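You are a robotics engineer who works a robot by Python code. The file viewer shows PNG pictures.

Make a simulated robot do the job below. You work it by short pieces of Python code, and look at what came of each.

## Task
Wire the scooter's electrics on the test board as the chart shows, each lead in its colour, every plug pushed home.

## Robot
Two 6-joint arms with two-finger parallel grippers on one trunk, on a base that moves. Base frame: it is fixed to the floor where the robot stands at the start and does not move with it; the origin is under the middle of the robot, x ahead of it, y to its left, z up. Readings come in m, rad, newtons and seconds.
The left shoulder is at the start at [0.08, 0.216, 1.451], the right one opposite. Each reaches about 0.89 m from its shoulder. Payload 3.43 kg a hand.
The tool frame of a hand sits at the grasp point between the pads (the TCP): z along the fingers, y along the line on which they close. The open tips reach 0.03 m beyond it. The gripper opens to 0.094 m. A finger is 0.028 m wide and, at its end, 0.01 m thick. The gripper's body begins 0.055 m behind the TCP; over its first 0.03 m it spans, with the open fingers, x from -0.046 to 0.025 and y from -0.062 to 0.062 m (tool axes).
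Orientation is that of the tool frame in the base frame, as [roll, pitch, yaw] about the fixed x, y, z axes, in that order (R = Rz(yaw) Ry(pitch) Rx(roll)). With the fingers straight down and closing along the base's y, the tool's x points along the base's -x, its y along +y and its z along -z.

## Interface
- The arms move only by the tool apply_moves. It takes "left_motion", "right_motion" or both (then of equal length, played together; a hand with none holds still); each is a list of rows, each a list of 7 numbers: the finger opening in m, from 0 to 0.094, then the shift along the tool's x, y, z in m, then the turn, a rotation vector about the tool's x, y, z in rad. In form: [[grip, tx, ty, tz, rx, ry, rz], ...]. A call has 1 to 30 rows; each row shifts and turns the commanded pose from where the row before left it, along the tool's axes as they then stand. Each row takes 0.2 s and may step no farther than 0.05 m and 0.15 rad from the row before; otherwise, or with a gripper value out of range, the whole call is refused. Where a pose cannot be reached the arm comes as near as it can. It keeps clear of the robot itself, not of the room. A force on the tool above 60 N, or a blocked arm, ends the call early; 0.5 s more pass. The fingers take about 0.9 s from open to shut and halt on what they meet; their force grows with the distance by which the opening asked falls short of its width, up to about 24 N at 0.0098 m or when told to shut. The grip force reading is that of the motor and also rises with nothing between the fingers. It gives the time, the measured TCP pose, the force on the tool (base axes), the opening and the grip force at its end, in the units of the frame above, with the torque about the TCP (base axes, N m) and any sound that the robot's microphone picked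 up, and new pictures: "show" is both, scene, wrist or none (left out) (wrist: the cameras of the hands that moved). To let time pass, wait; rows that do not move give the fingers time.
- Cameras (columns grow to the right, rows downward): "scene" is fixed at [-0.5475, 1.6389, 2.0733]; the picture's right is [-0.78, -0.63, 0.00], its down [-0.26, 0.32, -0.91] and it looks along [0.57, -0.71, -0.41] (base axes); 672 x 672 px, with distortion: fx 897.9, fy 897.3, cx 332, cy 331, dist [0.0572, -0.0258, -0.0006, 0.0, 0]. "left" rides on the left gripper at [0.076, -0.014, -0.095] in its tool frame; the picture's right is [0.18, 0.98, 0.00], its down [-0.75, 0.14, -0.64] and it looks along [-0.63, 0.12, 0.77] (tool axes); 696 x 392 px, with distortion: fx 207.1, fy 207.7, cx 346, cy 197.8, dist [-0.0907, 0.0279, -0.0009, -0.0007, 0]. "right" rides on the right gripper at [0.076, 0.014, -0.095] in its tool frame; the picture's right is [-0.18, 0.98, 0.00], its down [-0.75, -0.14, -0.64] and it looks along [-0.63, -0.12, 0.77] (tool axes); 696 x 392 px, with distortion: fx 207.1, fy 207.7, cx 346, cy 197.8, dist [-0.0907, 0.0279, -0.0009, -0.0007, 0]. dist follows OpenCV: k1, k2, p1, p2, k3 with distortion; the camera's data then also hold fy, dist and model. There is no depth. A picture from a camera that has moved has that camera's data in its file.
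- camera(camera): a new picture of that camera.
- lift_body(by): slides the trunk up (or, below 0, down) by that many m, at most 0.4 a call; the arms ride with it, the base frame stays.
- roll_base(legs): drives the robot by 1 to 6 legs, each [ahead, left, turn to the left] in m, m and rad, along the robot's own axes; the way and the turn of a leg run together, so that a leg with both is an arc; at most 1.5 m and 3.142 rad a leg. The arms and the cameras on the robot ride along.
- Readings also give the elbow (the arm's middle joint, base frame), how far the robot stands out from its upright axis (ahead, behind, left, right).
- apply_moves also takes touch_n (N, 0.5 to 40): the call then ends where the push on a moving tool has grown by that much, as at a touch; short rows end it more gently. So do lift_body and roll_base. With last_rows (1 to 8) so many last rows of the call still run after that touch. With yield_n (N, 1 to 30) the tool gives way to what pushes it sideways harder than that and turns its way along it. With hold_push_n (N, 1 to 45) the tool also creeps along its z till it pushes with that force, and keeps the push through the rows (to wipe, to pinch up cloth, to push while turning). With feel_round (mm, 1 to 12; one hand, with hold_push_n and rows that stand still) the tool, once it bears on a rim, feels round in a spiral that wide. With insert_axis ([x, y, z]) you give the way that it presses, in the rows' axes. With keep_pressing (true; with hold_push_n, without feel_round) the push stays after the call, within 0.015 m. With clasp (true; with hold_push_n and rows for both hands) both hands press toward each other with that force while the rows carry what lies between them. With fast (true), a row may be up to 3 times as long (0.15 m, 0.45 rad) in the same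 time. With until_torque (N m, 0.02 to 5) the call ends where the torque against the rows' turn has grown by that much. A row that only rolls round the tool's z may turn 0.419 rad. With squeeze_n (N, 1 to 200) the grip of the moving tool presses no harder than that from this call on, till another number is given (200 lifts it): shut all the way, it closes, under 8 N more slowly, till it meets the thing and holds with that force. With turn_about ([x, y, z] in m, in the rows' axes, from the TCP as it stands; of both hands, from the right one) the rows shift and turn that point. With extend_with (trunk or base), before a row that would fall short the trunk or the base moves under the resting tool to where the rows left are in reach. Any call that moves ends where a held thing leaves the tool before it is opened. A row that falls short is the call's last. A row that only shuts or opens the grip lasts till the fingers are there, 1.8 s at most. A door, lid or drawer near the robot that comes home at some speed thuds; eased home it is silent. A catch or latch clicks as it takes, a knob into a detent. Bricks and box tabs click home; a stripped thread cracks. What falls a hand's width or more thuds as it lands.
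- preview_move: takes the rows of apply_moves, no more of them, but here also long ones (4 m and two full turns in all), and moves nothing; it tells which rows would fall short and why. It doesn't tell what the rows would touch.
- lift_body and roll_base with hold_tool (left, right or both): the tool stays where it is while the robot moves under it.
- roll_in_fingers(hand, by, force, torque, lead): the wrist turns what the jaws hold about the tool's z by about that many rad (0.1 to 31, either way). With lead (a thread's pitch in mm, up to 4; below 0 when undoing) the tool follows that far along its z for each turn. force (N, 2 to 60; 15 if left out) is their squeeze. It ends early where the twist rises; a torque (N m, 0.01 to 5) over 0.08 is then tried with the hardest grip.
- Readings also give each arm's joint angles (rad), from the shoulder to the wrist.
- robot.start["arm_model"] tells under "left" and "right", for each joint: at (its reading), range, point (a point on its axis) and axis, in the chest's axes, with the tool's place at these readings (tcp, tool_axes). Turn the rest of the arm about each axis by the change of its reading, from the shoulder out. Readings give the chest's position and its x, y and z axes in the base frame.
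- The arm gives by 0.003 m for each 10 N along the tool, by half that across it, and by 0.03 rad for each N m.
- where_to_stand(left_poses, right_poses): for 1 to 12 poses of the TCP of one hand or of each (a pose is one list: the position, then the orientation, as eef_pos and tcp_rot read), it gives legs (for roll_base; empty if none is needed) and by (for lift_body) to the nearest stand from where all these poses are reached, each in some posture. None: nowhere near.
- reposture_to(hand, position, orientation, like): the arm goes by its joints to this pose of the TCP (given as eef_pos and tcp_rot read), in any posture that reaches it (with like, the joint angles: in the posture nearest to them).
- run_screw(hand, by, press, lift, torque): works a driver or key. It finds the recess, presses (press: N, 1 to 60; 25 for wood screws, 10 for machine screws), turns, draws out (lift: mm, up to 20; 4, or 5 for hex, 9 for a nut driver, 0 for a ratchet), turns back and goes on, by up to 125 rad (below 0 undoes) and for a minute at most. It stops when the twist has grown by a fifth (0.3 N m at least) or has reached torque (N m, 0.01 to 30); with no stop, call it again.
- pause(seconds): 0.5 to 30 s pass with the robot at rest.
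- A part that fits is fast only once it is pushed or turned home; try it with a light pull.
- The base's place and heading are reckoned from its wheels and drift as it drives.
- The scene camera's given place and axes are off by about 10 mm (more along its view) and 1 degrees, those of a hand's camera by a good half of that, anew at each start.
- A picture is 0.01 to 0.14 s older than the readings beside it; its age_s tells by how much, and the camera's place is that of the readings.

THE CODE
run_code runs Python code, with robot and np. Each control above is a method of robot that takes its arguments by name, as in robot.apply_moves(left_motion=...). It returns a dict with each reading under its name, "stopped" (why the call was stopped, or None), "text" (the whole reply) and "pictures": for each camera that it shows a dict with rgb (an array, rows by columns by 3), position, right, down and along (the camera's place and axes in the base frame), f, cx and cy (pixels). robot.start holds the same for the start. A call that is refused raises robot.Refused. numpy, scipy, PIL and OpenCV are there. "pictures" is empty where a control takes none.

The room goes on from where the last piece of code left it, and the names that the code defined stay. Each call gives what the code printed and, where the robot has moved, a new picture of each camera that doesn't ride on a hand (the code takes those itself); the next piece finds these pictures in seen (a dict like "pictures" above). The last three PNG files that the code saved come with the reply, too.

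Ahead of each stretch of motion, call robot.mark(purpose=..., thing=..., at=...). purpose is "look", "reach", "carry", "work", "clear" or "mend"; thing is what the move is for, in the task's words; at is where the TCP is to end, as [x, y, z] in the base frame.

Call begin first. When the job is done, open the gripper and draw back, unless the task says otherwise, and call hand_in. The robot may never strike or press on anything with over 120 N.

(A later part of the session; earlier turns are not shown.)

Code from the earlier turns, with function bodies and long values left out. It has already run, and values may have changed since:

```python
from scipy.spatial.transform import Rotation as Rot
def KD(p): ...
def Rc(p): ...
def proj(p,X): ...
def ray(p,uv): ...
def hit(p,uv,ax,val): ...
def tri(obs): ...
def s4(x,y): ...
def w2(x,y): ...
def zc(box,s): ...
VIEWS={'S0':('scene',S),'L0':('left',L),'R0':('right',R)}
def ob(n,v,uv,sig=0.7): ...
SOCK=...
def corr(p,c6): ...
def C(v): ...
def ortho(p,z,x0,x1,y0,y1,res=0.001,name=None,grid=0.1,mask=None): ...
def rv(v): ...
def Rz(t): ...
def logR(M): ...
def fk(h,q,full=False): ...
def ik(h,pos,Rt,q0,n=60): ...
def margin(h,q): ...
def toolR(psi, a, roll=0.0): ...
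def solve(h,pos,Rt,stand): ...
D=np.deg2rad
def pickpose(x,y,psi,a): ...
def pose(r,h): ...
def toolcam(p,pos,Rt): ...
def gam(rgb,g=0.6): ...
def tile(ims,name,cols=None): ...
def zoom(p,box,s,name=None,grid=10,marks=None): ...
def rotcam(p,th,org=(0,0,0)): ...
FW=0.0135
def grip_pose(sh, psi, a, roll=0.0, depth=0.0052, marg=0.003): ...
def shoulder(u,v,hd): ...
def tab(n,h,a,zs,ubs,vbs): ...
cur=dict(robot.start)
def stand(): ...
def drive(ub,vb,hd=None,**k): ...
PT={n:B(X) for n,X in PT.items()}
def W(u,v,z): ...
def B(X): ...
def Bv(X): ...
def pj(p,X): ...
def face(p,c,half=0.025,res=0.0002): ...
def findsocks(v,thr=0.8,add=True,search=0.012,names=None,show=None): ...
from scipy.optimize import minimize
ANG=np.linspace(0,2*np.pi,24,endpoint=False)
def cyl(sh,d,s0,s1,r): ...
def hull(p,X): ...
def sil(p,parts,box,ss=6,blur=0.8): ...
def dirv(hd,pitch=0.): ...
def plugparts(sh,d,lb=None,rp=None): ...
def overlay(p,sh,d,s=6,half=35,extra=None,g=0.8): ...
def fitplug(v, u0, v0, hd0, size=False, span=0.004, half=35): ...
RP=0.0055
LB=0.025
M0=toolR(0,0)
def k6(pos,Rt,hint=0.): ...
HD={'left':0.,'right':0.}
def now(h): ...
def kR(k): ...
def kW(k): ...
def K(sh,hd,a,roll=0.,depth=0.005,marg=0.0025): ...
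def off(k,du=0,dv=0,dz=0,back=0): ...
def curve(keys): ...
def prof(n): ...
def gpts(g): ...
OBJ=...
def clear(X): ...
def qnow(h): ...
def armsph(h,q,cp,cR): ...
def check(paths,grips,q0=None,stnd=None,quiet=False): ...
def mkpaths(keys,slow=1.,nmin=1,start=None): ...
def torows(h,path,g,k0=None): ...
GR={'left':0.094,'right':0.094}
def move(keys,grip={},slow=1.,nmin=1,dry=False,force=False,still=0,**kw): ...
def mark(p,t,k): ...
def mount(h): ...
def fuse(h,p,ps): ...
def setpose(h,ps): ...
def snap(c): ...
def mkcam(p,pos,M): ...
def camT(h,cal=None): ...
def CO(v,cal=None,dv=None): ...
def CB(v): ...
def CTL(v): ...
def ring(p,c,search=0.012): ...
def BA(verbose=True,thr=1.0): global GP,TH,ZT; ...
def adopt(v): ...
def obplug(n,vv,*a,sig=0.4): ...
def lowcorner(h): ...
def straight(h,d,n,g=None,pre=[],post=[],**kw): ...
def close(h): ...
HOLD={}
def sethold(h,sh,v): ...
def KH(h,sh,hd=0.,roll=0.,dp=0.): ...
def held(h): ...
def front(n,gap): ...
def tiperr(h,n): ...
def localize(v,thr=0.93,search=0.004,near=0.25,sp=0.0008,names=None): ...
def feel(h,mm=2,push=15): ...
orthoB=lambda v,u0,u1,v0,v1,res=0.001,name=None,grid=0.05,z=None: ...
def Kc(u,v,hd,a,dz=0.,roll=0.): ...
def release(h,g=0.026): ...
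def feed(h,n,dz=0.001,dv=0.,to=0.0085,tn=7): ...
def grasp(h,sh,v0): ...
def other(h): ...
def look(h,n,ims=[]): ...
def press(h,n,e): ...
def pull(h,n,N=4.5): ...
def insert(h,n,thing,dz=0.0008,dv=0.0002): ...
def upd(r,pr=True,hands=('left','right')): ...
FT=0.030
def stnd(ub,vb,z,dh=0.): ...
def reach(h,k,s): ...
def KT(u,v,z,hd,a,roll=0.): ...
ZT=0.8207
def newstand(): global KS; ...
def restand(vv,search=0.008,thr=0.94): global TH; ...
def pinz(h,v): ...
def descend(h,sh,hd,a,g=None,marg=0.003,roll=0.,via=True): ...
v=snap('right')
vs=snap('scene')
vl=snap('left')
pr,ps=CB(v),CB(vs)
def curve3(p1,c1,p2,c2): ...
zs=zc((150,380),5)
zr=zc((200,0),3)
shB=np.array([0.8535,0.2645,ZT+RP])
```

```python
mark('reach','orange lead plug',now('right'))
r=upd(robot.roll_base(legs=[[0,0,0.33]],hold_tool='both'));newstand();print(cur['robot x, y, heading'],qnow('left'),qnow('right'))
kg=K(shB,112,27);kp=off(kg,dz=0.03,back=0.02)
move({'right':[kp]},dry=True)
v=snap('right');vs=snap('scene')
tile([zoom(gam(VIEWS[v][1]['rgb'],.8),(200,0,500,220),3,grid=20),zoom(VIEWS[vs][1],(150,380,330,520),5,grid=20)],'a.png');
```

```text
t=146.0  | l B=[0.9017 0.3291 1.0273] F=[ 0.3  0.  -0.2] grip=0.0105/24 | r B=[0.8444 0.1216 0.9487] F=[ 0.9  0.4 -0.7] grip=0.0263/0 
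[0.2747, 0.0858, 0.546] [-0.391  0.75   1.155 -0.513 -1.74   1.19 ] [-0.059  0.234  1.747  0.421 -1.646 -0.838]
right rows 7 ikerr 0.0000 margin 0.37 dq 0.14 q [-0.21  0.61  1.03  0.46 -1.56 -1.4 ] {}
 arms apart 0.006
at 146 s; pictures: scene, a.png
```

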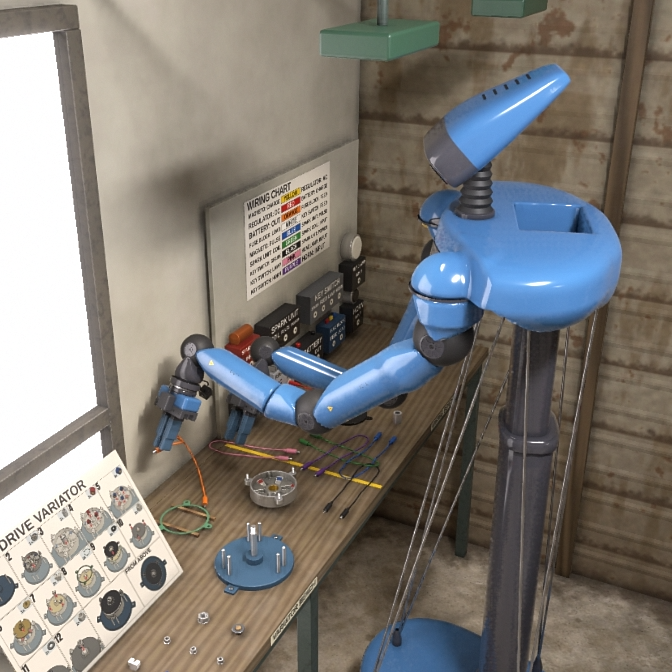

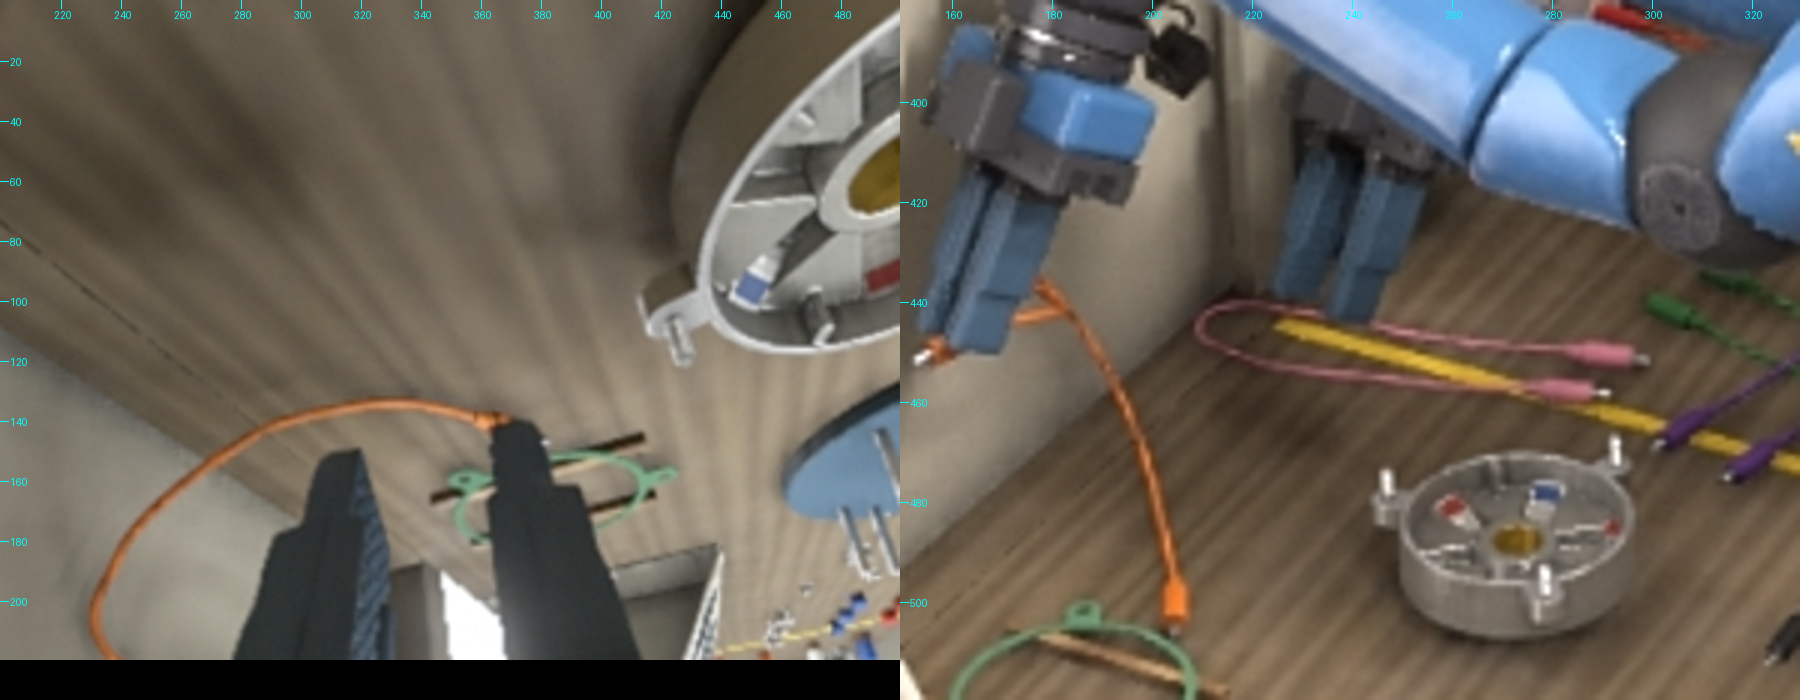

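```python
kW2=KH('left',[0.92,0.355,1.0],35)
mark('carry','orange lead plug',kW2)
move({'left':[kW2]},slow=1.5,still=2)
v=snap('right');vs=snap('scene')
tile([zoom(gam(VIEWS[v][1]['rgb'],.8),(200,0,500,220),3,grid=20),zoom(VIEWS[vs][1],(150,380,330,520),5,grid=20)],'a.png');
```

```text
left rows 9 ikerr 0.0000 margin 0.28 dq 0.09 q [-0.3   0.58  1.47 -0.28 -1.6   0.51] {}
 arms apart 0.070
t=148.4  | l B=[0.8943 0.3382 1.0272] F=[0.7 0.4 0. ] grip=0.0105/24 
  err mm [-1.3  0.3 -0. ] deg [-0.06 -0.13 -0.08]
at 148 s; pictures: scene, a.png
```

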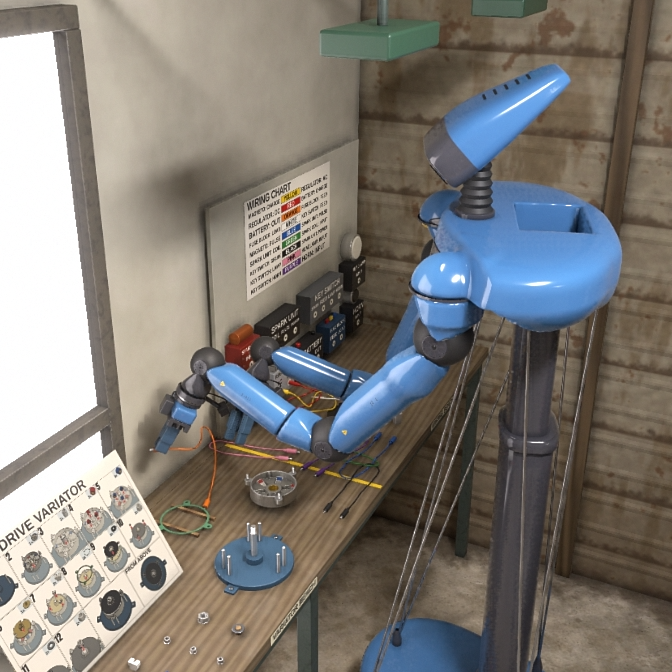

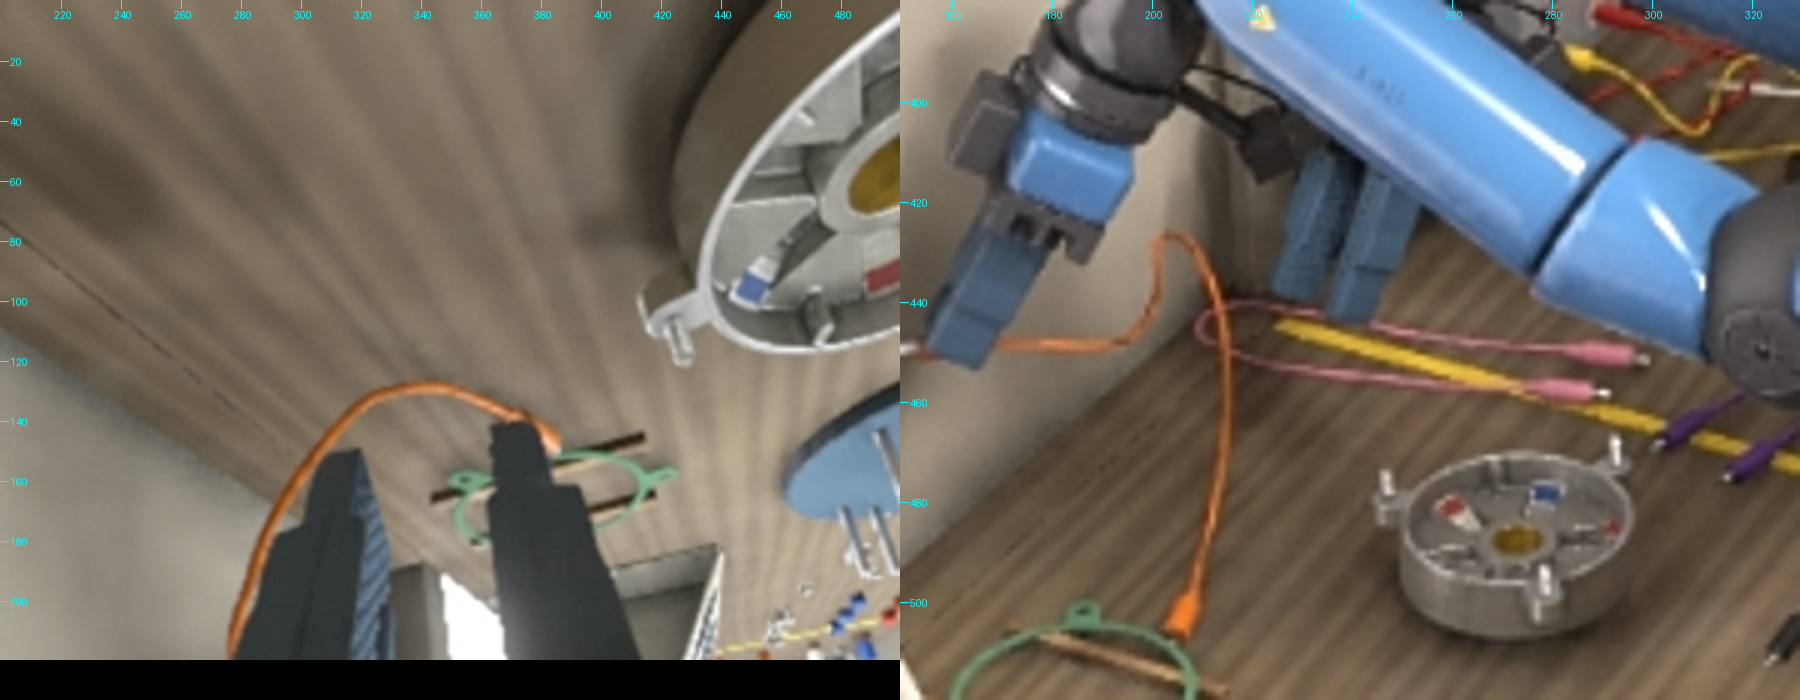

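```python
def R2k(pos,Rt,hint=0.):
    e=Rot.from_matrix(Rt@M0.T).as_euler('ZXY');ps=e[0]+2*np.pi*np.round((hint-e[0])/(2*np.pi));return np.r_[pos,ps,-e[2],e[1]]
def spin(k0,k1,sgn,n=6,posf=None):
    # keys from k0 to k1: the tool axis swings the short way while the hand rolls about it in the sense sgn
    R0,R1=kR(k0),kR(k1);ax=np.cross(R0[:,2],R1[:,2]);an=np.arctan2(np.linalg.norm(ax),R0[:,2]@R1[:,2]);ax=ax/(np.linalg.norm(ax)+1e-12)
    M=(rv(ax*an)@R0).T@R1;ph=np.arctan2(M[1,0],M[0,0])
    if sgn and ph*sgn<0: ph+=2*np.pi*sgn
    out=[];hint=k0[3]
    for t in np.linspace(0,1,n+1)[1:]:
        k=R2k(posf(t) if posf else k0[:3]+(k1[:3]-k0[:3])*t,rv(ax*an*t)@R0@Rz(ph*t),hint);hint=k[3];out.append(k)
    return out
def Kair(sh,d,appr,a=30,depth=0.009,marg=0.003):
    # plug shoulder sh, plug direction d, hand coming in along appr
    d=np.array(d,float)/np.linalg.norm(d);m=np.array(appr,float);m-=d*(m@d);m/=np.linalg.norm(m);a=D(a)
    z=np.cos(a)*m+np.sin(a)*d;x=-np.cos(a)*d+np.sin(a)*m;Rt=np.array([x,np.cross(z,x),z]).T
    corner=np.array(sh)-d*(2*FW*np.cos(a)+marg)+m*depth
    return R2k(corner-Rt@np.array([FW,0,FT]),Rt,-np.pi/2)
kair=Kair([0.79,0.10,0.98],[0,0,-1],[0.25,1,0]);print(kair,np.degrees(kair[3:]))
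kpre=off(kair,dv=-0.13,du=-0.03,dz=0.0)
k0=now('right')
kr=spin(k0,kpre,-1,6,lambda t:k0[:3]+(kpre[:3]-k0[:3])*min(1,t*1.6)+np.array([-.02,-.03,.02])*np.sin(np.pi*t))
kl=[KH('left',[0.92,0.33,1.06],35,dp=5),KH('left',[0.915,0.23,1.22],33,dp=25),KH('left',[0.90,0.20,1.33],28,dp=38),KH('left',[0.865,0.125,1.43],18,dp=45)]
P_=move({'right':kr,'left':kl},slow=1.2,dry=True)
_,Q_=check(P_,{'left':.011,'right':.026},quiet=True)
check(mkpaths({'right':[kair]},start={'right':kr[-1]}),{'right':.026},q0=Q_)
print(robot.preview_move(right_motion=torows('right',P_['right'],.026)[:30],left_motion=torows('left',P_['left'],0)[:30])['text'])
```

```text
[ 0.7842  0.077   1.0097 -1.8158 -1.0472 -0.    ] [-104.0362  -60.       -0.    ]
left rows 30 ikerr 0.0000 margin 0.28 dq 0.03 q [-0.88  0.9   2.02 -0.82 -1.69  0.17] {}
right rows 30 ikerr 0.4039 margin 0.00 dq 0.13 q [ 0.61 -0.12  2.12  1.1  -1.81 -3.  ] {}
 arms apart 0.121
right rows 49 ikerr 0.3959 margin 0.00 dq 0.31 q [ 0.18 -0.06  2.06  0.93 -1.48  2.14] {('arm', 'wall'): (-0.0592, 33), ('arm', 'upbox'): (-0.063, 38)}
 arms apart -0.009
right hand would fall short: row 19, 20, 21, 22, 23, 24, 25, 26, 27, 28, 29 (row 19: joint 5, 6 at its end (1 is at the shoulder); short by 0.005 m and 0.105 rad; another posture of the arm reaches the last pose; with extend_with the robot looks for a place from which the rows are in reach)
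at 148 s; pictures: scene
```

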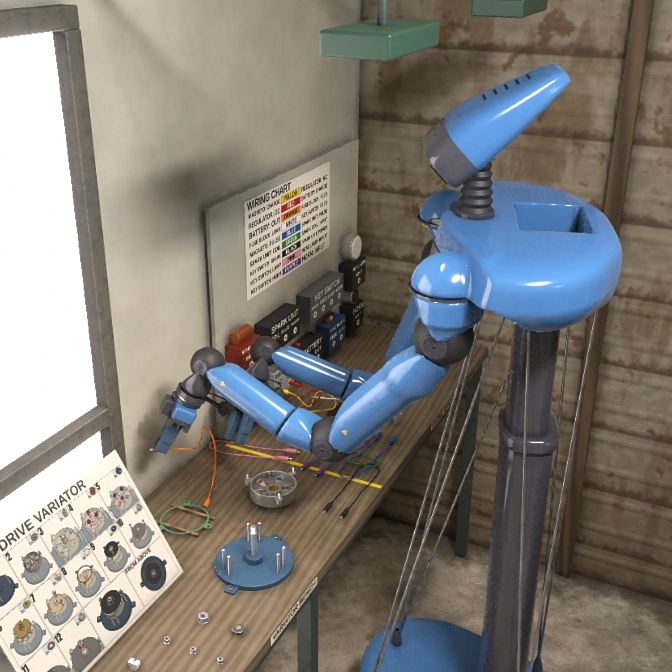

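```python
kr=spin(k0,kpre,+1,6,lambda t:k0[:3]+(kpre[:3]-k0[:3])*min(1,t*1.6)+np.array([-.02,-.03,.02])*np.sin(np.pi*t))
print(np.degrees(np.array(kr)[:,3:]).round(0))
P_=move({'right':kr,'left':kl},slow=1.2,dry=True)
_,Q_=check(P_,{'left':.011,'right':.026},quiet=True)
check(mkpaths({'right':[kair]},start={'right':kr[-1]}),{'right':.026},q0=Q_)
print(robot.preview_move(right_motion=torows('right',P_['right'],.026)[:30],left_motion=torows('left',P_['left'],0)[:30])['text'])
```

```text
[[  51.   31.   17.]
 [  23.   23.   34.]
 [ -14.    0.   45.]
 [ -56.  -31.   42.]
 [ -86.  -51.   24.]
 [-104.  -60.   -0.]]
left rows 31 ikerr 0.0000 margin 0.28 dq 0.03 q [-0.88  0.9   2.02 -0.82 -1.69  0.17] {}
right rows 31 ikerr 0.0000 margin 0.01 dq 0.10 q [ 0.61 -0.12  2.12  1.1  -1.81  1.93] {}
 arms apart 0.121
right rows 5 ikerr 0.0000 margin 0.25 dq 0.13 q [ 0.18 -0.06  2.06  0.93 -1.48  2.14] {}
 arms apart 0.154
every row is in reach
at 148 s; pictures: scene
```

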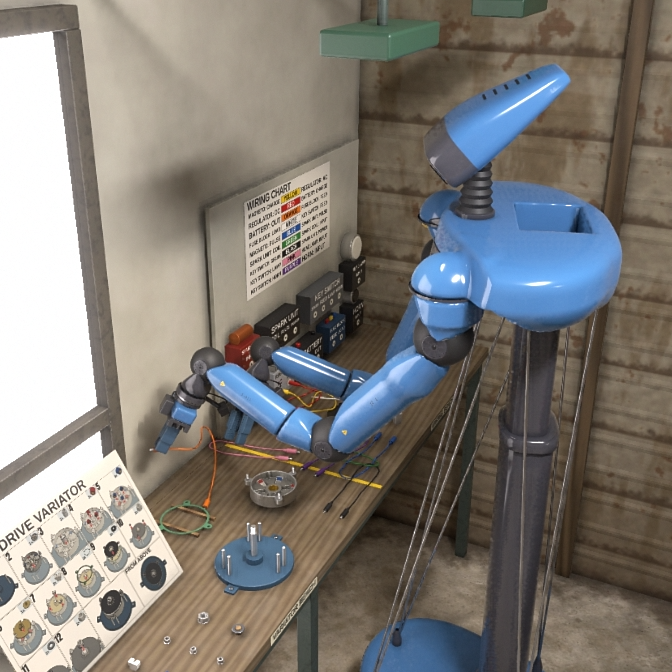

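```python
ap=np.array([0.6,1,0]);ap/=np.linalg.norm(ap)
kair=Kair([0.79,0.10,0.98],[0,0,-1],ap);kpre=off(kair,*(-0.11*ap))
kr=spin(k0,kpre,+1,6,lambda t:k0[:3]+(kpre[:3]-k0[:3])*min(1,t*1.5)+np.array([.0,-.03,.0])*np.sin(np.pi*t))
mark('carry','orange lead',kl[-1])
move({'right':kr,'left':kl},slow=1.05,still=2)
def pair(v,vs,b1=(200,0,500,260),b2=(170,330,330,500),name='a.png'):
    tile([zoom(gam(VIEWS[v][1]['rgb'],.8),b1,3,grid=20),zoom(VIEWS[vs][1],b2,4,grid=20)],name)
v=snap('right');vs=snap('scene');pair(v,vs)
```

```text
left rows 29 ikerr 0.0000 margin 0.28 dq 0.04 q [-0.88  0.9   2.02 -0.82 -1.69  0.17] {}
right rows 29 ikerr 0.0000 margin 0.20 dq 0.12 q [ 0.45 -0.39  2.34  0.92 -1.43  2.12] {}
 arms apart 0.121
t=151.8  | r B=[ 0.7473 -0.0164  0.996 ] F=[-0.3 -0.4 -0.6] grip=0.0263/0 | l B=[0.8832 0.2058 1.2359] F=[ 0.7 -0.4 -0.7] grip=0.0105/24 
t=154.3  | r B=[ 0.721  -0.0316  1.0089] F=[ 0.8  0.  -0.5] grip=0.0263/0 | l B=[0.8493 0.1592 1.3787] F=[0.1 0.7 0.3] grip=0.0105/24 ["right hand out of reach, approached as far as the arm can: row 9 (row 9: the arm would meet the robot's body; short by 0.002 m and 0.087 rad)"]
  err mm [ -0.2 -17.   -0.8] deg [22.81 10.3  26.16]
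  err mm [ 22.7  46.7 -49.5] deg [ 6.15 -3.13 -0.17]
at 155 s; pictures: scene, a.png
```

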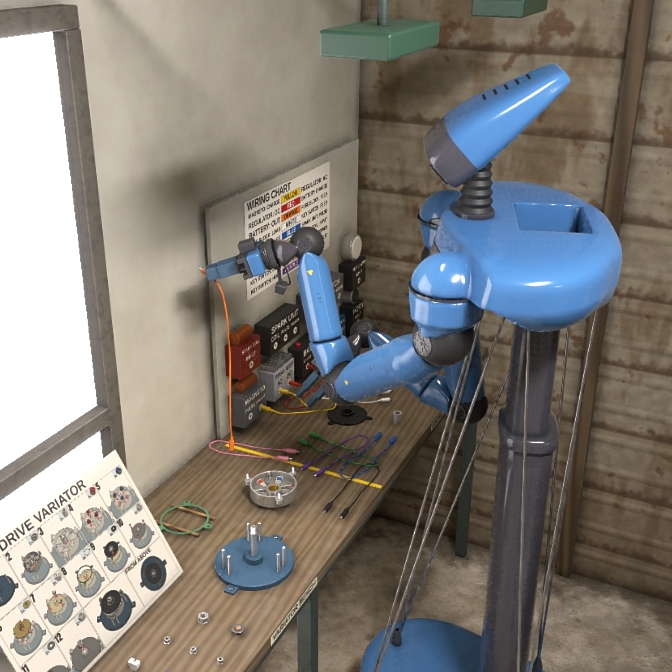

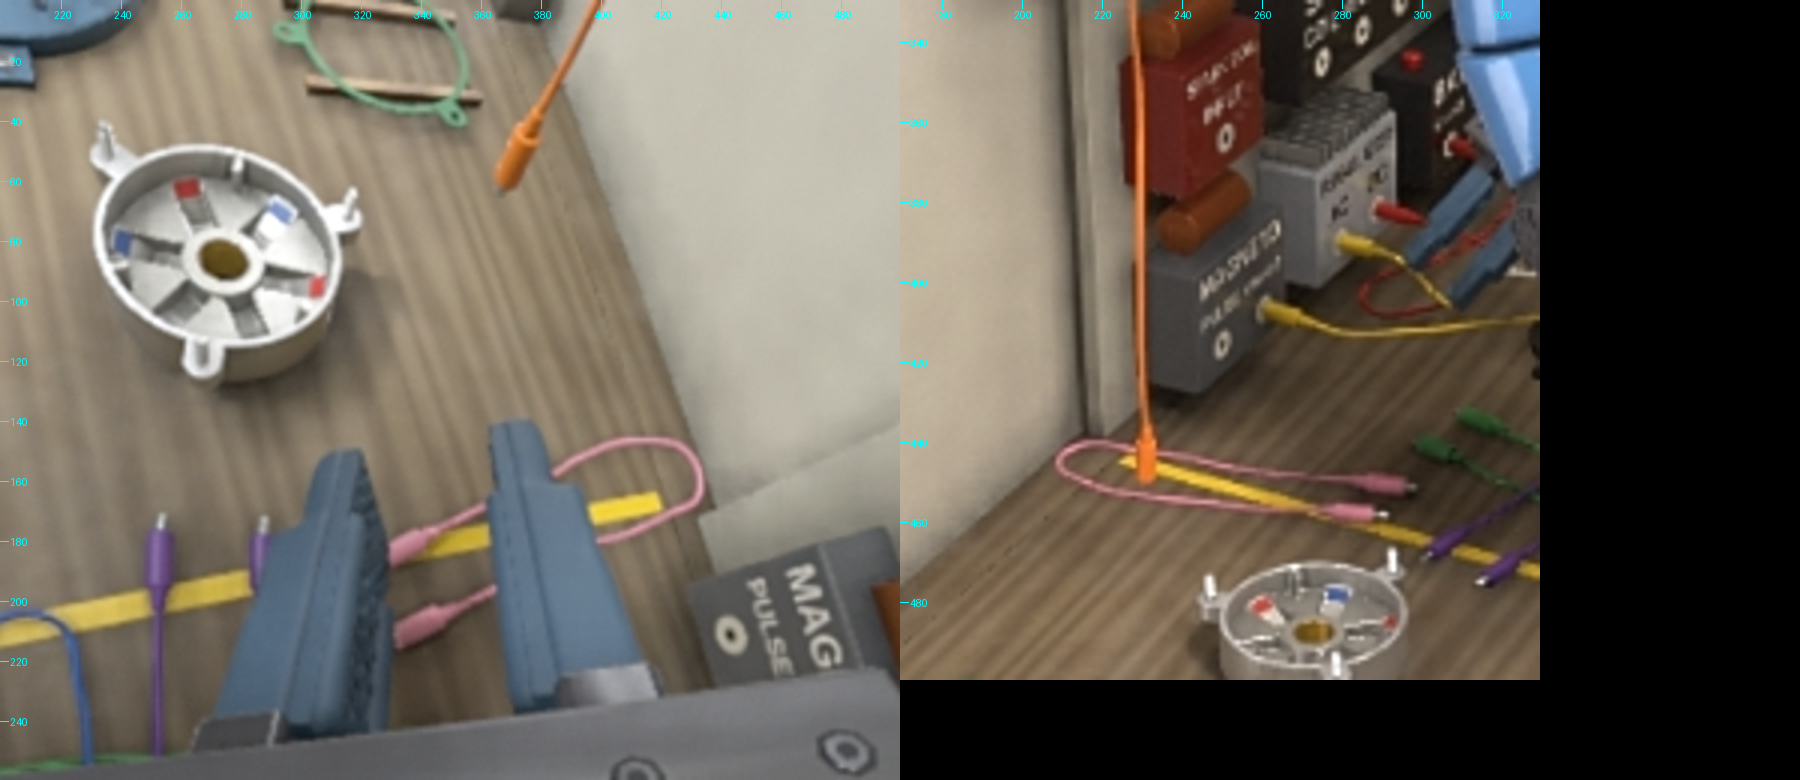

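```python
def move(keys,grip={},slow=1.,nmin=1,dry=False,force=False,still=0,**kw):
    paths=mkpaths(keys,slow,nmin);g={h:grip.get(h,GR[h]) for h in keys}
    ok,_=check(paths,{h:max(g[h],.011) for h in g});n=len(next(iter(paths.values())))
    sub=np.unique(np.r_[np.linspace(0,n-1,min(n,30)).round().astype(int)])
    tx=robot.preview_move(**{h+'_motion':torows(h,[paths[h][i] for i in sub],g[h]) for h in keys})['text']
    if 'every row is in reach' not in tx: print('PREVIEW',tx);ok=False
    if dry: return paths
    if not(ok or force): raise Exception('check failed')
    parts=np.array_split(np.arange(n),(n+still+29)//30)
    for j,ix in enumerate(parts):
        a={h+'_motion':torows(h,[paths[h][i] for i in ix],g[h])+([[g[h],0,0,0,0,0,0]]*still if j==len(parts)-1 else []) for h in keys}
        r=robot.apply_moves(**a,**kw);upd(r,hands=list(keys))
        for h in keys: GR[h]=g[h];HD[h]=paths[h][ix[-1]][3]
        if r['stopped'] or 'out of reach' in r['text']: break
    for h in keys:
        e=now(h)-paths[h][-1];print('  err mm',(e[:3]*1000).round(1),'deg',np.degrees(e[3:]).round(2))
    return r
def fit3(vv,sh0,d0,span=0.003,wpri=0.02,sig_d=0.15,half=30,show=True,mask=None):
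    # plug in space from several pictures: shoulder point and direction
    d0=np.array(d0,float)/np.linalg.norm(d0);e1=np.cross(d0,[.3,.5,.1]);e1/=np.linalg.norm(e1);e2=np.cross(d0,e1)
    def geo(x): d=d0+x[3]*e1+x[4]*e2;d/=np.linalg.norm(d);return sh0-d0*LB/2+x[:3]+d*LB/2,d
    x=np.zeros(5);sc=np.array([.001]*3+[.04]*2)
    for it in range(2):
        sh,d=geo(x);Z=[]
        for v in vv:
            p=CB(v);big=cyl(sh,d,-LB-0.016,0.008,RP+(0.008 if it==0 else .005));h=hull(p,big);H_,W_=p['rgb'].shape[:2]
            box=np.r_[np.maximum(np.floor(h.min(0))-2,0),np.minimum(np.ceil(h.max(0))+2,[W_,H_])].astype(int);m=sil(p,[big],box,blur=0)>0.5
            I=p['rgb'][box[1]:box[3],box[0]:box[2]].astype('f4')[m];Qm,_=np.linalg.qr(np.c_[I/255,np.ones(len(I))]);Z.append((p,box,m,Qm,0.25 if v[0]=='S' else 1.))
        def cost(x):
            sh,d=geo(x);t=0
            for p,box,m,Qm,w in Z:
                al=sil(p,plugparts(sh,d),box)[m];r=al-Qm@(Qm.T@al);t+=w*(r@r)/(al.var()*len(al)+1e-6)
            return t+wpri*(x[3]**2+x[4]**2)/sig_d**2
        if it==0: x=min([np.r_[a,b,c_,0,0] for a in(-span,0,span) for b in(-span,0,span) for c_ in(-span,0,span)],key=cost)
        s=minimize(lambda y:cost(x+y*sc),np.zeros(5),method='Nelder-Mead',options=dict(initial_simplex=np.vstack([np.zeros(5),np.eye(5)*1.5]),xatol=.03,fatol=1e-4));x=x+s.x*sc
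    sh,d=geo(x);print(vv,'sh',sh.round(4),'d',d.round(3),'cost %.3f'%s.fun)
    if show: tile([overlay(CB(v),sh,d,half=half if v[0]!='S' else 15,s=420//(2*(half if v[0]!='S' else 15))) for v in vv],'a.png')
    return sh,d
def cyl(sh,d,s0,s1,r):
    e1=np.cross(d,[0.31,0.53,0.79]);e1/=np.linalg.norm(e1);e2=np.cross(d,e1);c=r*(np.outer(np.cos(ANG),e1)+np.outer(np.sin(ANG),e2))
    return np.vstack([sh+s0*d+c,sh+s1*d+c])
def plugparts(sh,d,lb=None,rp=None):
    lb=lb or LB;rp=rp or RP
    return [cyl(sh,d,-lb,0,rp),np.vstack([cyl(sh,d,-lb,-lb,0.0042),cyl(sh,d,-lb-.010,-lb-.010,0.0027)]),cyl(sh,d,-lb-0.025,-lb,0.0018)]
X,e=tri([(CB(v),zr(514,158)),(CB(vs),(170+(1146-900)/4-.5,330+462/4-.5))]);print(X,e)
v2=snap('right');vs2=snap('scene');print(robot.camera(camera='right')['taken'])
shB,dB=fit3([v2,vs2],X-[0,0,LB/2],[0,0,-1]);print(np.abs(VIEWS[v][1]['rgb'][20:80,350:400].astype(int)-VIEWS[v2][1]['rgb'][20:80,350:400]).max())
```

```text
[0.838  0.1547 0.9261] [array([ 1. , -0.5]), array([0.4, 0.4])]

['R82', 'S83'] sh [0.8364 0.1544 0.9134] d [-0.008  0.    -1.   ] cost 0.071
55
at 155 s; pictures: a.png
```

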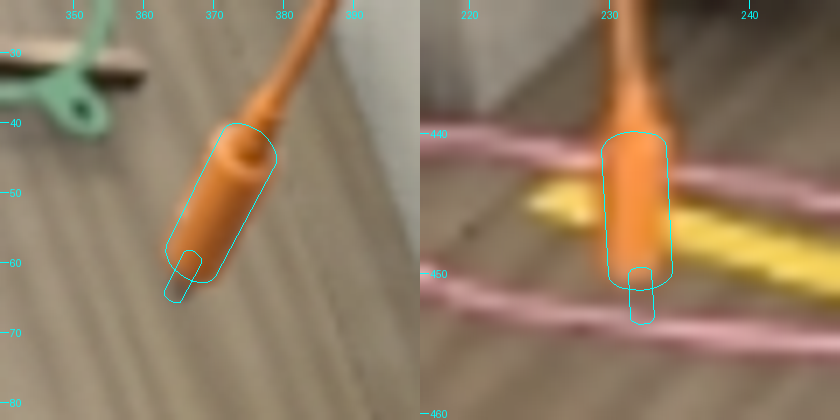

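```python
kair=Kair(shB,[0,0,-1],ap);kpre=off(kair,*(-0.045*ap));k0=now('right')
mark('reach','orange lead plug',kpre)
move({'right':spin(k0,kpre,0,3)},still=2)
v3=snap('right');vs3=snap('scene')
shB,dB=fit3([v2,v3,vs3],shB,dB,span=.002);fit3([v3],shB,dB,span=.001,show=False);
```

```text
right rows 7 ikerr 0.0000 margin 0.24 dq 0.14 q [ 0.04 -0.16  1.95  0.75 -1.02  2.27] {}
 arms apart 0.133
t=156.8  | r B=[0.8019 0.0965 0.9448] F=[-0.1 -0.1  0.5] grip=0.0263/0 
  err mm [0.9 1.  1.7] deg [ 0.34  0.01 -0.05]
['R82', 'R84', 'S85'] sh [0.8376 0.1553 0.9136] d [ 0.002  0.017 -1.   ] cost 0.199
['R84'] sh [0.8389 0.1567 0.9128] d [ 0.013  0.022 -1.   ] cost 0.062
at 157 s; pictures: scene, a.png
```

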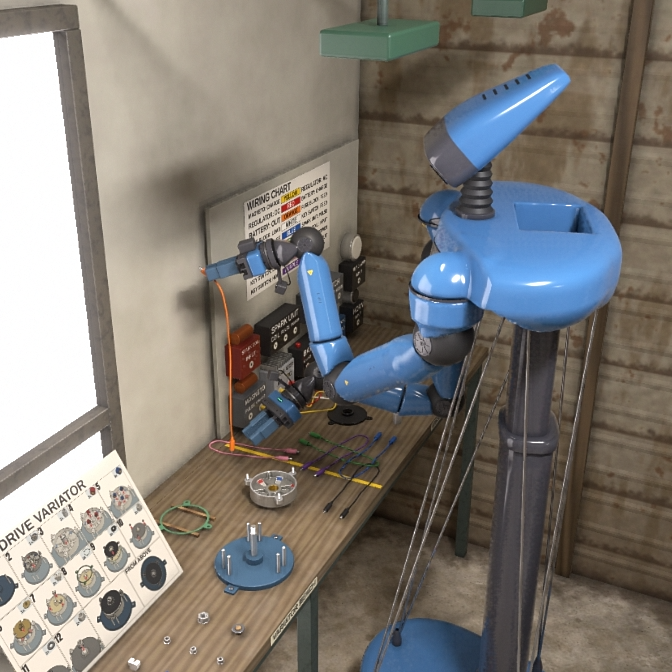

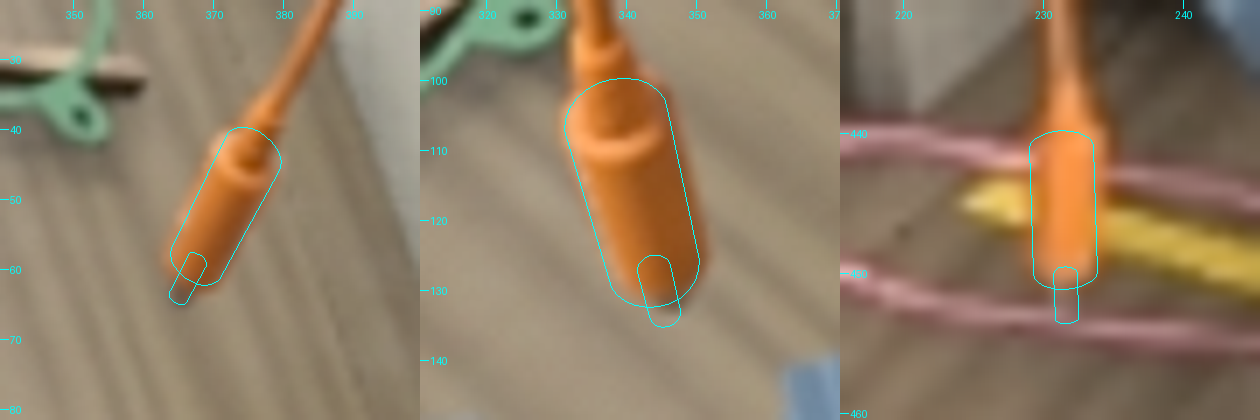

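```python
kair=Kair(shB,[0,0,-1],ap,depth=0.008)
mark('reach','orange lead plug',kair)
move({'right':[kair]},slow=2,nmin=4,still=2)
v4=snap('right');vs4=snap('scene')
sh4,d4=fit3([v3,v4,vs4],shB,[0,0,-1],span=.001,sig_d=.04)
k=now('right');print('in tool',kR(k).T@(sh4-k[:3]),kR(k).T@d4)
```

```text
right rows 4 ikerr 0.0000 margin 0.63 dq 0.03 q [-0.05 -0.06  1.85  0.69 -0.97  2.35] {}
 arms apart 0.146
t=158.1  | r B=[0.8263 0.134  0.9427] F=[ 0.3 -0.7 -0.3] grip=0.0263/0 
  err mm [ 1.4 -0.  -0.6] deg [-0.22  0.01  0.05]
['R84', 'R86', 'S87'] sh [0.8386 0.1557 0.915 ] d [-0.003 -0.002 -1.   ] cost 0.287
in tool [-0.0114 -0.0004  0.0356] [-0.868  -0.001   0.4966]
at 158 s; pictures: scene, a.png
```

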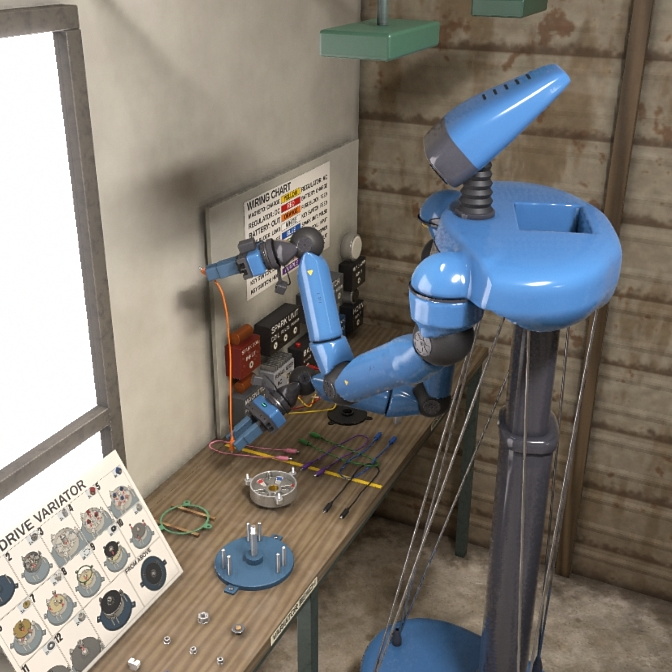

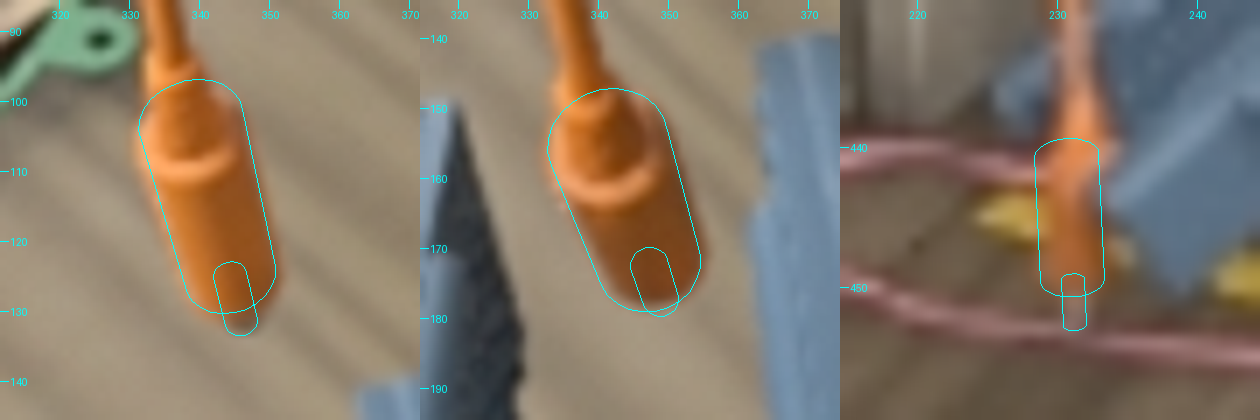

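```python
close('right');HOLD['right']=(np.array([-0.0120,0,0.0365]),D(29.9))
v=snap('right');vs=snap('scene');vl=snap('left')
tile([overlay(CB(v),*held('right'),g=.7,half=30,s=7),overlay(CB(vs),*held('right'),g=.7,half=15,s=14),overlay(CB(vl),*held('left'),g=.7,half=30,s=7)],'a.png');
```

```text
t=158.9  | r B=[0.8264 0.1339 0.9424] F=[-0.5 -0.6 -0.3] grip=0.0104/24
at 159 s; pictures: scene, a.png
```

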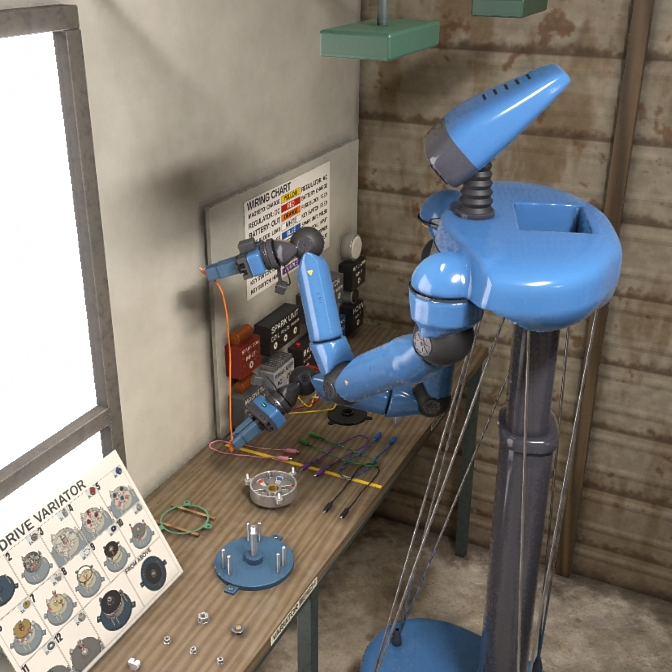

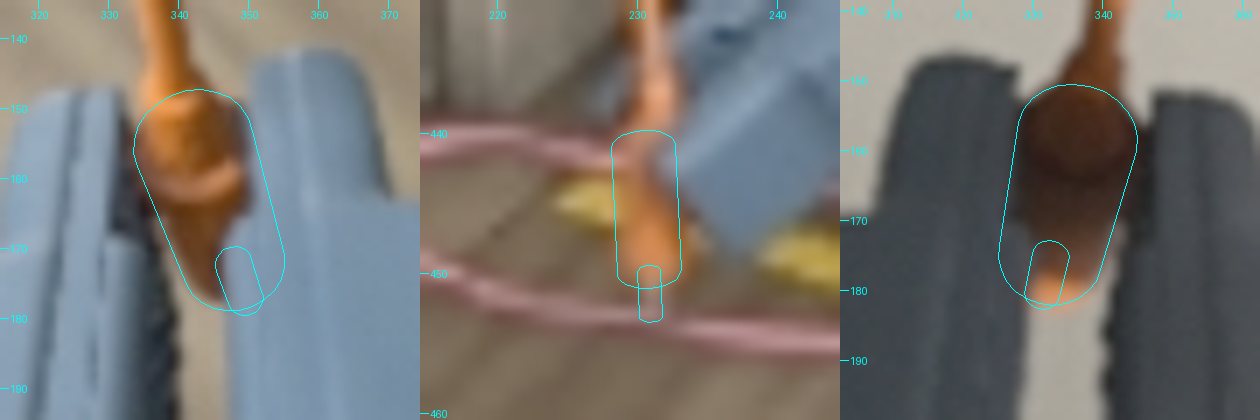

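```python
k0=now('right');k1=KH('right',[0.835,0.045,1.10],19)
kr=spin(k0,k1,-1,5);kl=[KH('left',[0.82,0.24,1.28],22,dp=28),KH('left',[0.76,0.285,1.12],19)]
P_=move({'right':kr,'left':kl},slow=1.05,dry=True)
def boots(P_):
    b=lambda h,k:k[:3]+kR(k)@(HOLD[h][0]-0.035*np.array([-np.cos(HOLD[h][1]),0,np.sin(HOLD[h][1])]))
    print('boots apart',np.round([np.linalg.norm(b('left',x)-b('right',y)) for x,y in zip(P_['left'],P_['right'])],2))
boots(P_);print(np.degrees(np.array(kr)[:,3:]).round(0))
```

```text
left rows 23 ikerr 0.0648 margin 0.00 dq 0.04 q [-0.4   0.4   2.28 -0.24 -2.01  0.21] {}
right rows 23 ikerr 0.0473 margin 0.00 dq 0.13 q [-0.14  0.29  2.37 -0.08 -2.01  0.08] {}
 arms apart 0.121
PREVIEW left hand would fall short: row 14, 15, 16, 17, 18, 20, 22 (row 14: joint 5 at its end (1 is at the shoulder); short by 0.004 m and 0.017 rad; the last pose is in reach with the trunk moved by 0.1 m; with extend_with the robot looks for a place from which the rows are in reach)
right hand would fall short: row 20, 21, 22 (row 20: joint 5 at its end (1 is at the shoulder); short by 0.005 m and 0.052 rad; the last pose is in reach with the trunk moved by 0.05 m; with extend_with the robot looks for a place from which the rows are in reach)
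boots apart [0.4  0.39 0.37 0.36 0.34 0.33 0.31 0.3  0.29 0.28 0.27 0.26 0.25 0.24 0.24 0.23 0.23 0.23 0.23 0.24 0.24 0.25 0.25]
[[-105.  -48.   26.]
 [ -74.  -23.   42.]
 [ -34.   10.   39.]
 [  -4.   28.   22.]
 [  19.   30.    0.]]
at 159 s; pictures: scene
```

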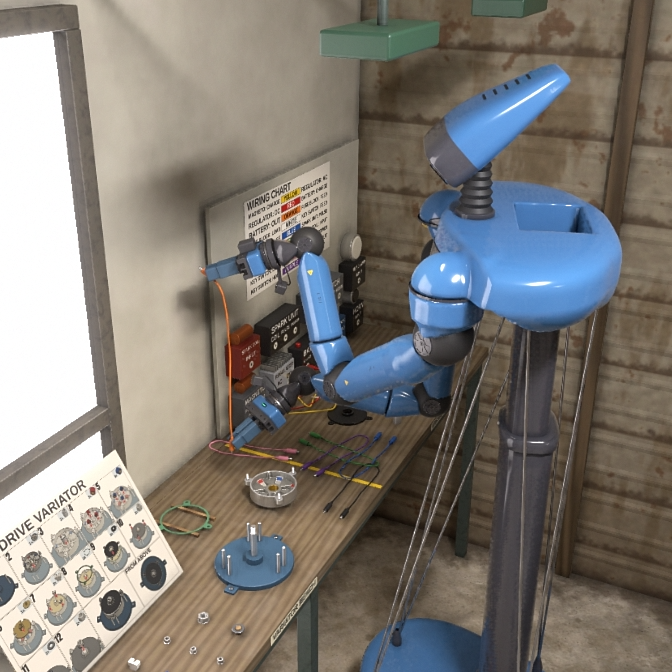

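```python
k1=KH('right',[0.845,0.048,1.04],19,dp=8)
kr=spin(k0,k1,-1,5);kl=[KH('left',[0.83,0.235,1.25],22,dp=32),KH('left',[0.775,0.28,1.04],19,dp=8)]
mark('carry','orange lead',k1)
move({'right':kr,'left':kl},slow=1.05)
robot.mark(purpose='carry',thing='orange lead',at=W(0.80,-0.62,1.13).tolist())
upd(robot.lift_body(by=0.075))
vs=snap('scene');zoom(VIEWS[vs][1],(170,280,400,500),4,'a.png',grid=20)
p=CB('R1');print('right end of bench',[hit(p,w2(*x),2,ZT).round(3) for x in((280,400),(200,280),(100,160))],[hit(CB('R0'),w2(*x),2,z).round(3) for x,z in(((270,458),ZT),((420,90),0),((530,218),0),((360,20),0))])
```

```text
left rows 24 ikerr 0.0000 margin 0.25 dq 0.04 q [-0.44  0.15  2.21 -0.27 -1.74  0.31] {}
right rows 24 ikerr 0.0000 margin 0.24 dq 0.12 q [-0.14  0.06  2.32 -0.09 -1.73  0.1 ] {}
 arms apart 0.115
t=164.6  | r B=[0.8145 0.0382 1.0619] F=[0.6 0.7 0.6] grip=0.0103/24 | l B=[0.7446 0.2692 1.0618] F=[0.4 0.8 0.1] grip=0.0105/24 
  err mm [-0.4  0.6  0.5] deg [-0.06  0.09  0.07]
  err mm [ 1.1  0.  -1. ] deg [-0.28  0.3  -0.21]
t=166.2  | l B=[0.7449 0.2684 1.1377] F=[-0.5  0.  -0.1] grip=0.0105/24 | r B=[0.8148 0.0385 1.1364] F=[-0.4  0.6 -0.3] grip=0.0103/23 
right end of bench [array([ 0.883, -0.876,  0.821]), array([ 0.772, -0.835,  0.821]), array([ 0.703, -0.813,  0.821])] [array([ 0.498, -0.873,  0.821]), array([ 0.189, -0.904,  0.   ]), array([ 0.52 , -0.846,  0.   ]), array([ 0.055, -0.927,  0.   ])]
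at 166 s; pictures: scene, a.png
```

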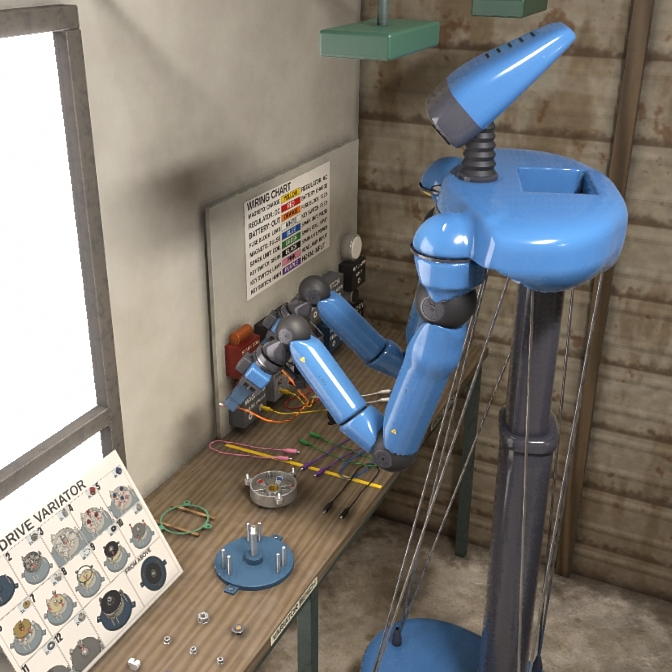

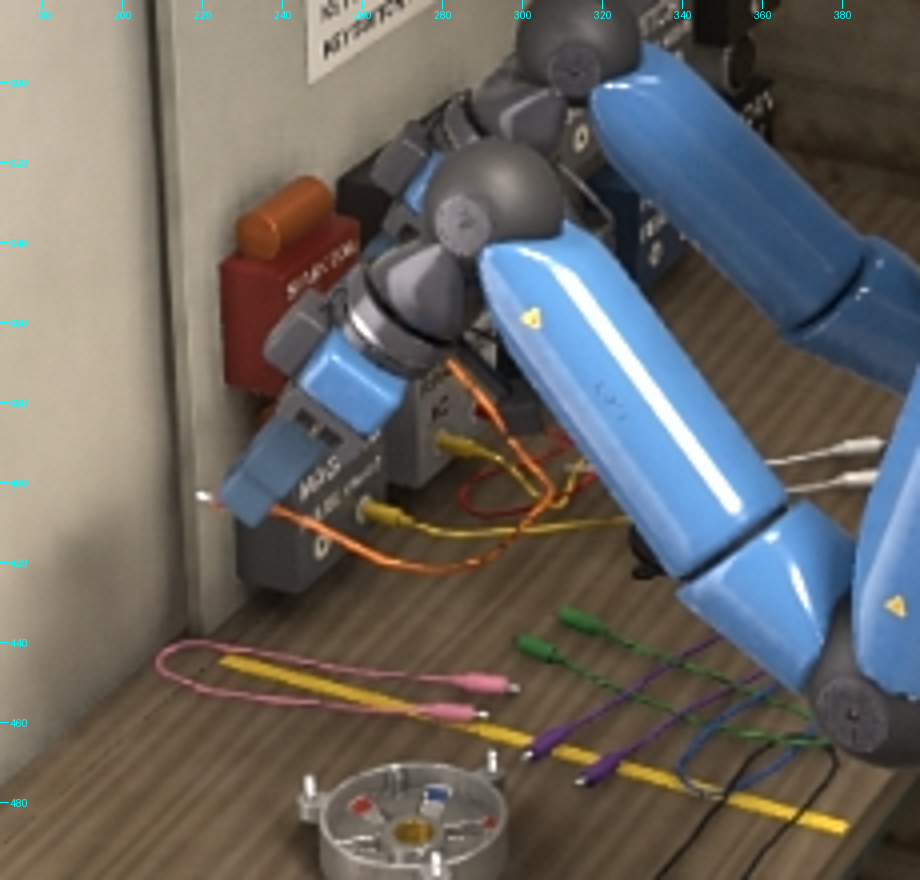

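```python
HD['left']=0.3;HD['right']=0.3
drive(0.28,-0.45);newstand()
vl=snap('left');vr=snap('right');restand([vl,vr],search=0.016,thr=0.93);restand([vl,vr],search=0.005)
print(now('left'),now('right'))
tile([zoom(gam(VIEWS[x][1]['rgb'],.8),(0,0,696,300),1,grid=50,marks=pj(CB(x),np.array([PT[n] for n in SOCK]))) for x in(vl,vr)],'a.png');
```

```text
leg [-0.0835 -0.4769] -0.3310028540333705
t=170.1  | l B=[ 0.7944 -0.3913  1.137 ] F=[-0.1 -0.4 -1.3] grip=0.0105/24 | r B=[ 0.7814 -0.6318  1.138 ] F=[-0.4  0.5  0.1] grip=0.0103/24 
[0.3742, -0.3943, 0.203] [0.3717, -0.3912, 1.4515]
L92 coil_in [-16.1   3.1] 0.97; su_coil [-11.9   2.5] 0.97; su_pulse [-10.1   2.5] 0.97; su_power [-8.5  2.1] 0.97; ks_spark [-5.9  1.7] 0.96; ks_feed [-4.9  1.3] 0.97; ks_lamp [-3.9  1.1] 0.97; ks_horn [-3.3  0.9] 0.97; mag_pulse [-16.1   7.7] 0.96; bat_out [-5.5  4.7] 0.96; fuse_feed [-3.7  3.9] 0.96; fuse_load [-3.1  3.5] 0.95
R93 su_pulse [-14.1   3.7] 0.97; su_power [-12.5   3.3] 0.97; ks_spark [-9.7  2.9] 0.97; ks_feed [-8.7  2.7] 0.97; ks_lamp [-7.7  2.5] 0.97; lamp_in [-5.9  1.9] 0.97; bat_out [-9.7  5.9] 0.97; fuse_feed [-7.7  5.1] 0.97; fuse_load [-6.9  4.7] 0.94; horn_in [-5.5  3.9] 0.96
restand [-0.0057  0.0054 -0.0027] cost 5.0 22
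L92 coil_in [-0.3 -0.1] 0.96; su_coil [-0.1 -0.1] 0.95; su_pulse [-0.1  0.1] 0.96; su_power [ 0.1 -0.1] 0.96; ks_spark [-0.1 -0.1] 0.95; ks_feed [-0.1 -0.1] 0.96; ks_lamp [ 0.1 -0.1] 0.96; ks_horn [-0.1 -0.1] 0.96; mag_pulse [0.1 0.3] 0.94; bat_out [-0.1  0.1] 0.96; fuse_feed [0.1 0.1] 0.95; fuse_load [0.1 0.1] 0.94
R93 su_pulse [-0.1  0.3] 0.96; su_power [0.1 0.1] 0.97; ks_spark [0.1 0.1] 0.96; ks_feed [ 0.1 -0.1] 0.96; ks_lamp [ 0.1 -0.1] 0.97; lamp_in [-0.5 -0.1] 0.96; bat_out [-0.3  0.3] 0.96; fuse_feed [-0.1  0.1] 0.96; horn_in [-0.1  0.1] 0.95
restand [-0.0003 -0.      0.0001] cost 3.8 21
[ 0.7889 -0.3849  1.1362 -0.0103  0.6567 -0.0051] [ 0.7775 -0.6255  1.1371 -0.0073  0.6616  0.0022]
at 170 s; pictures: scene, a.png
```

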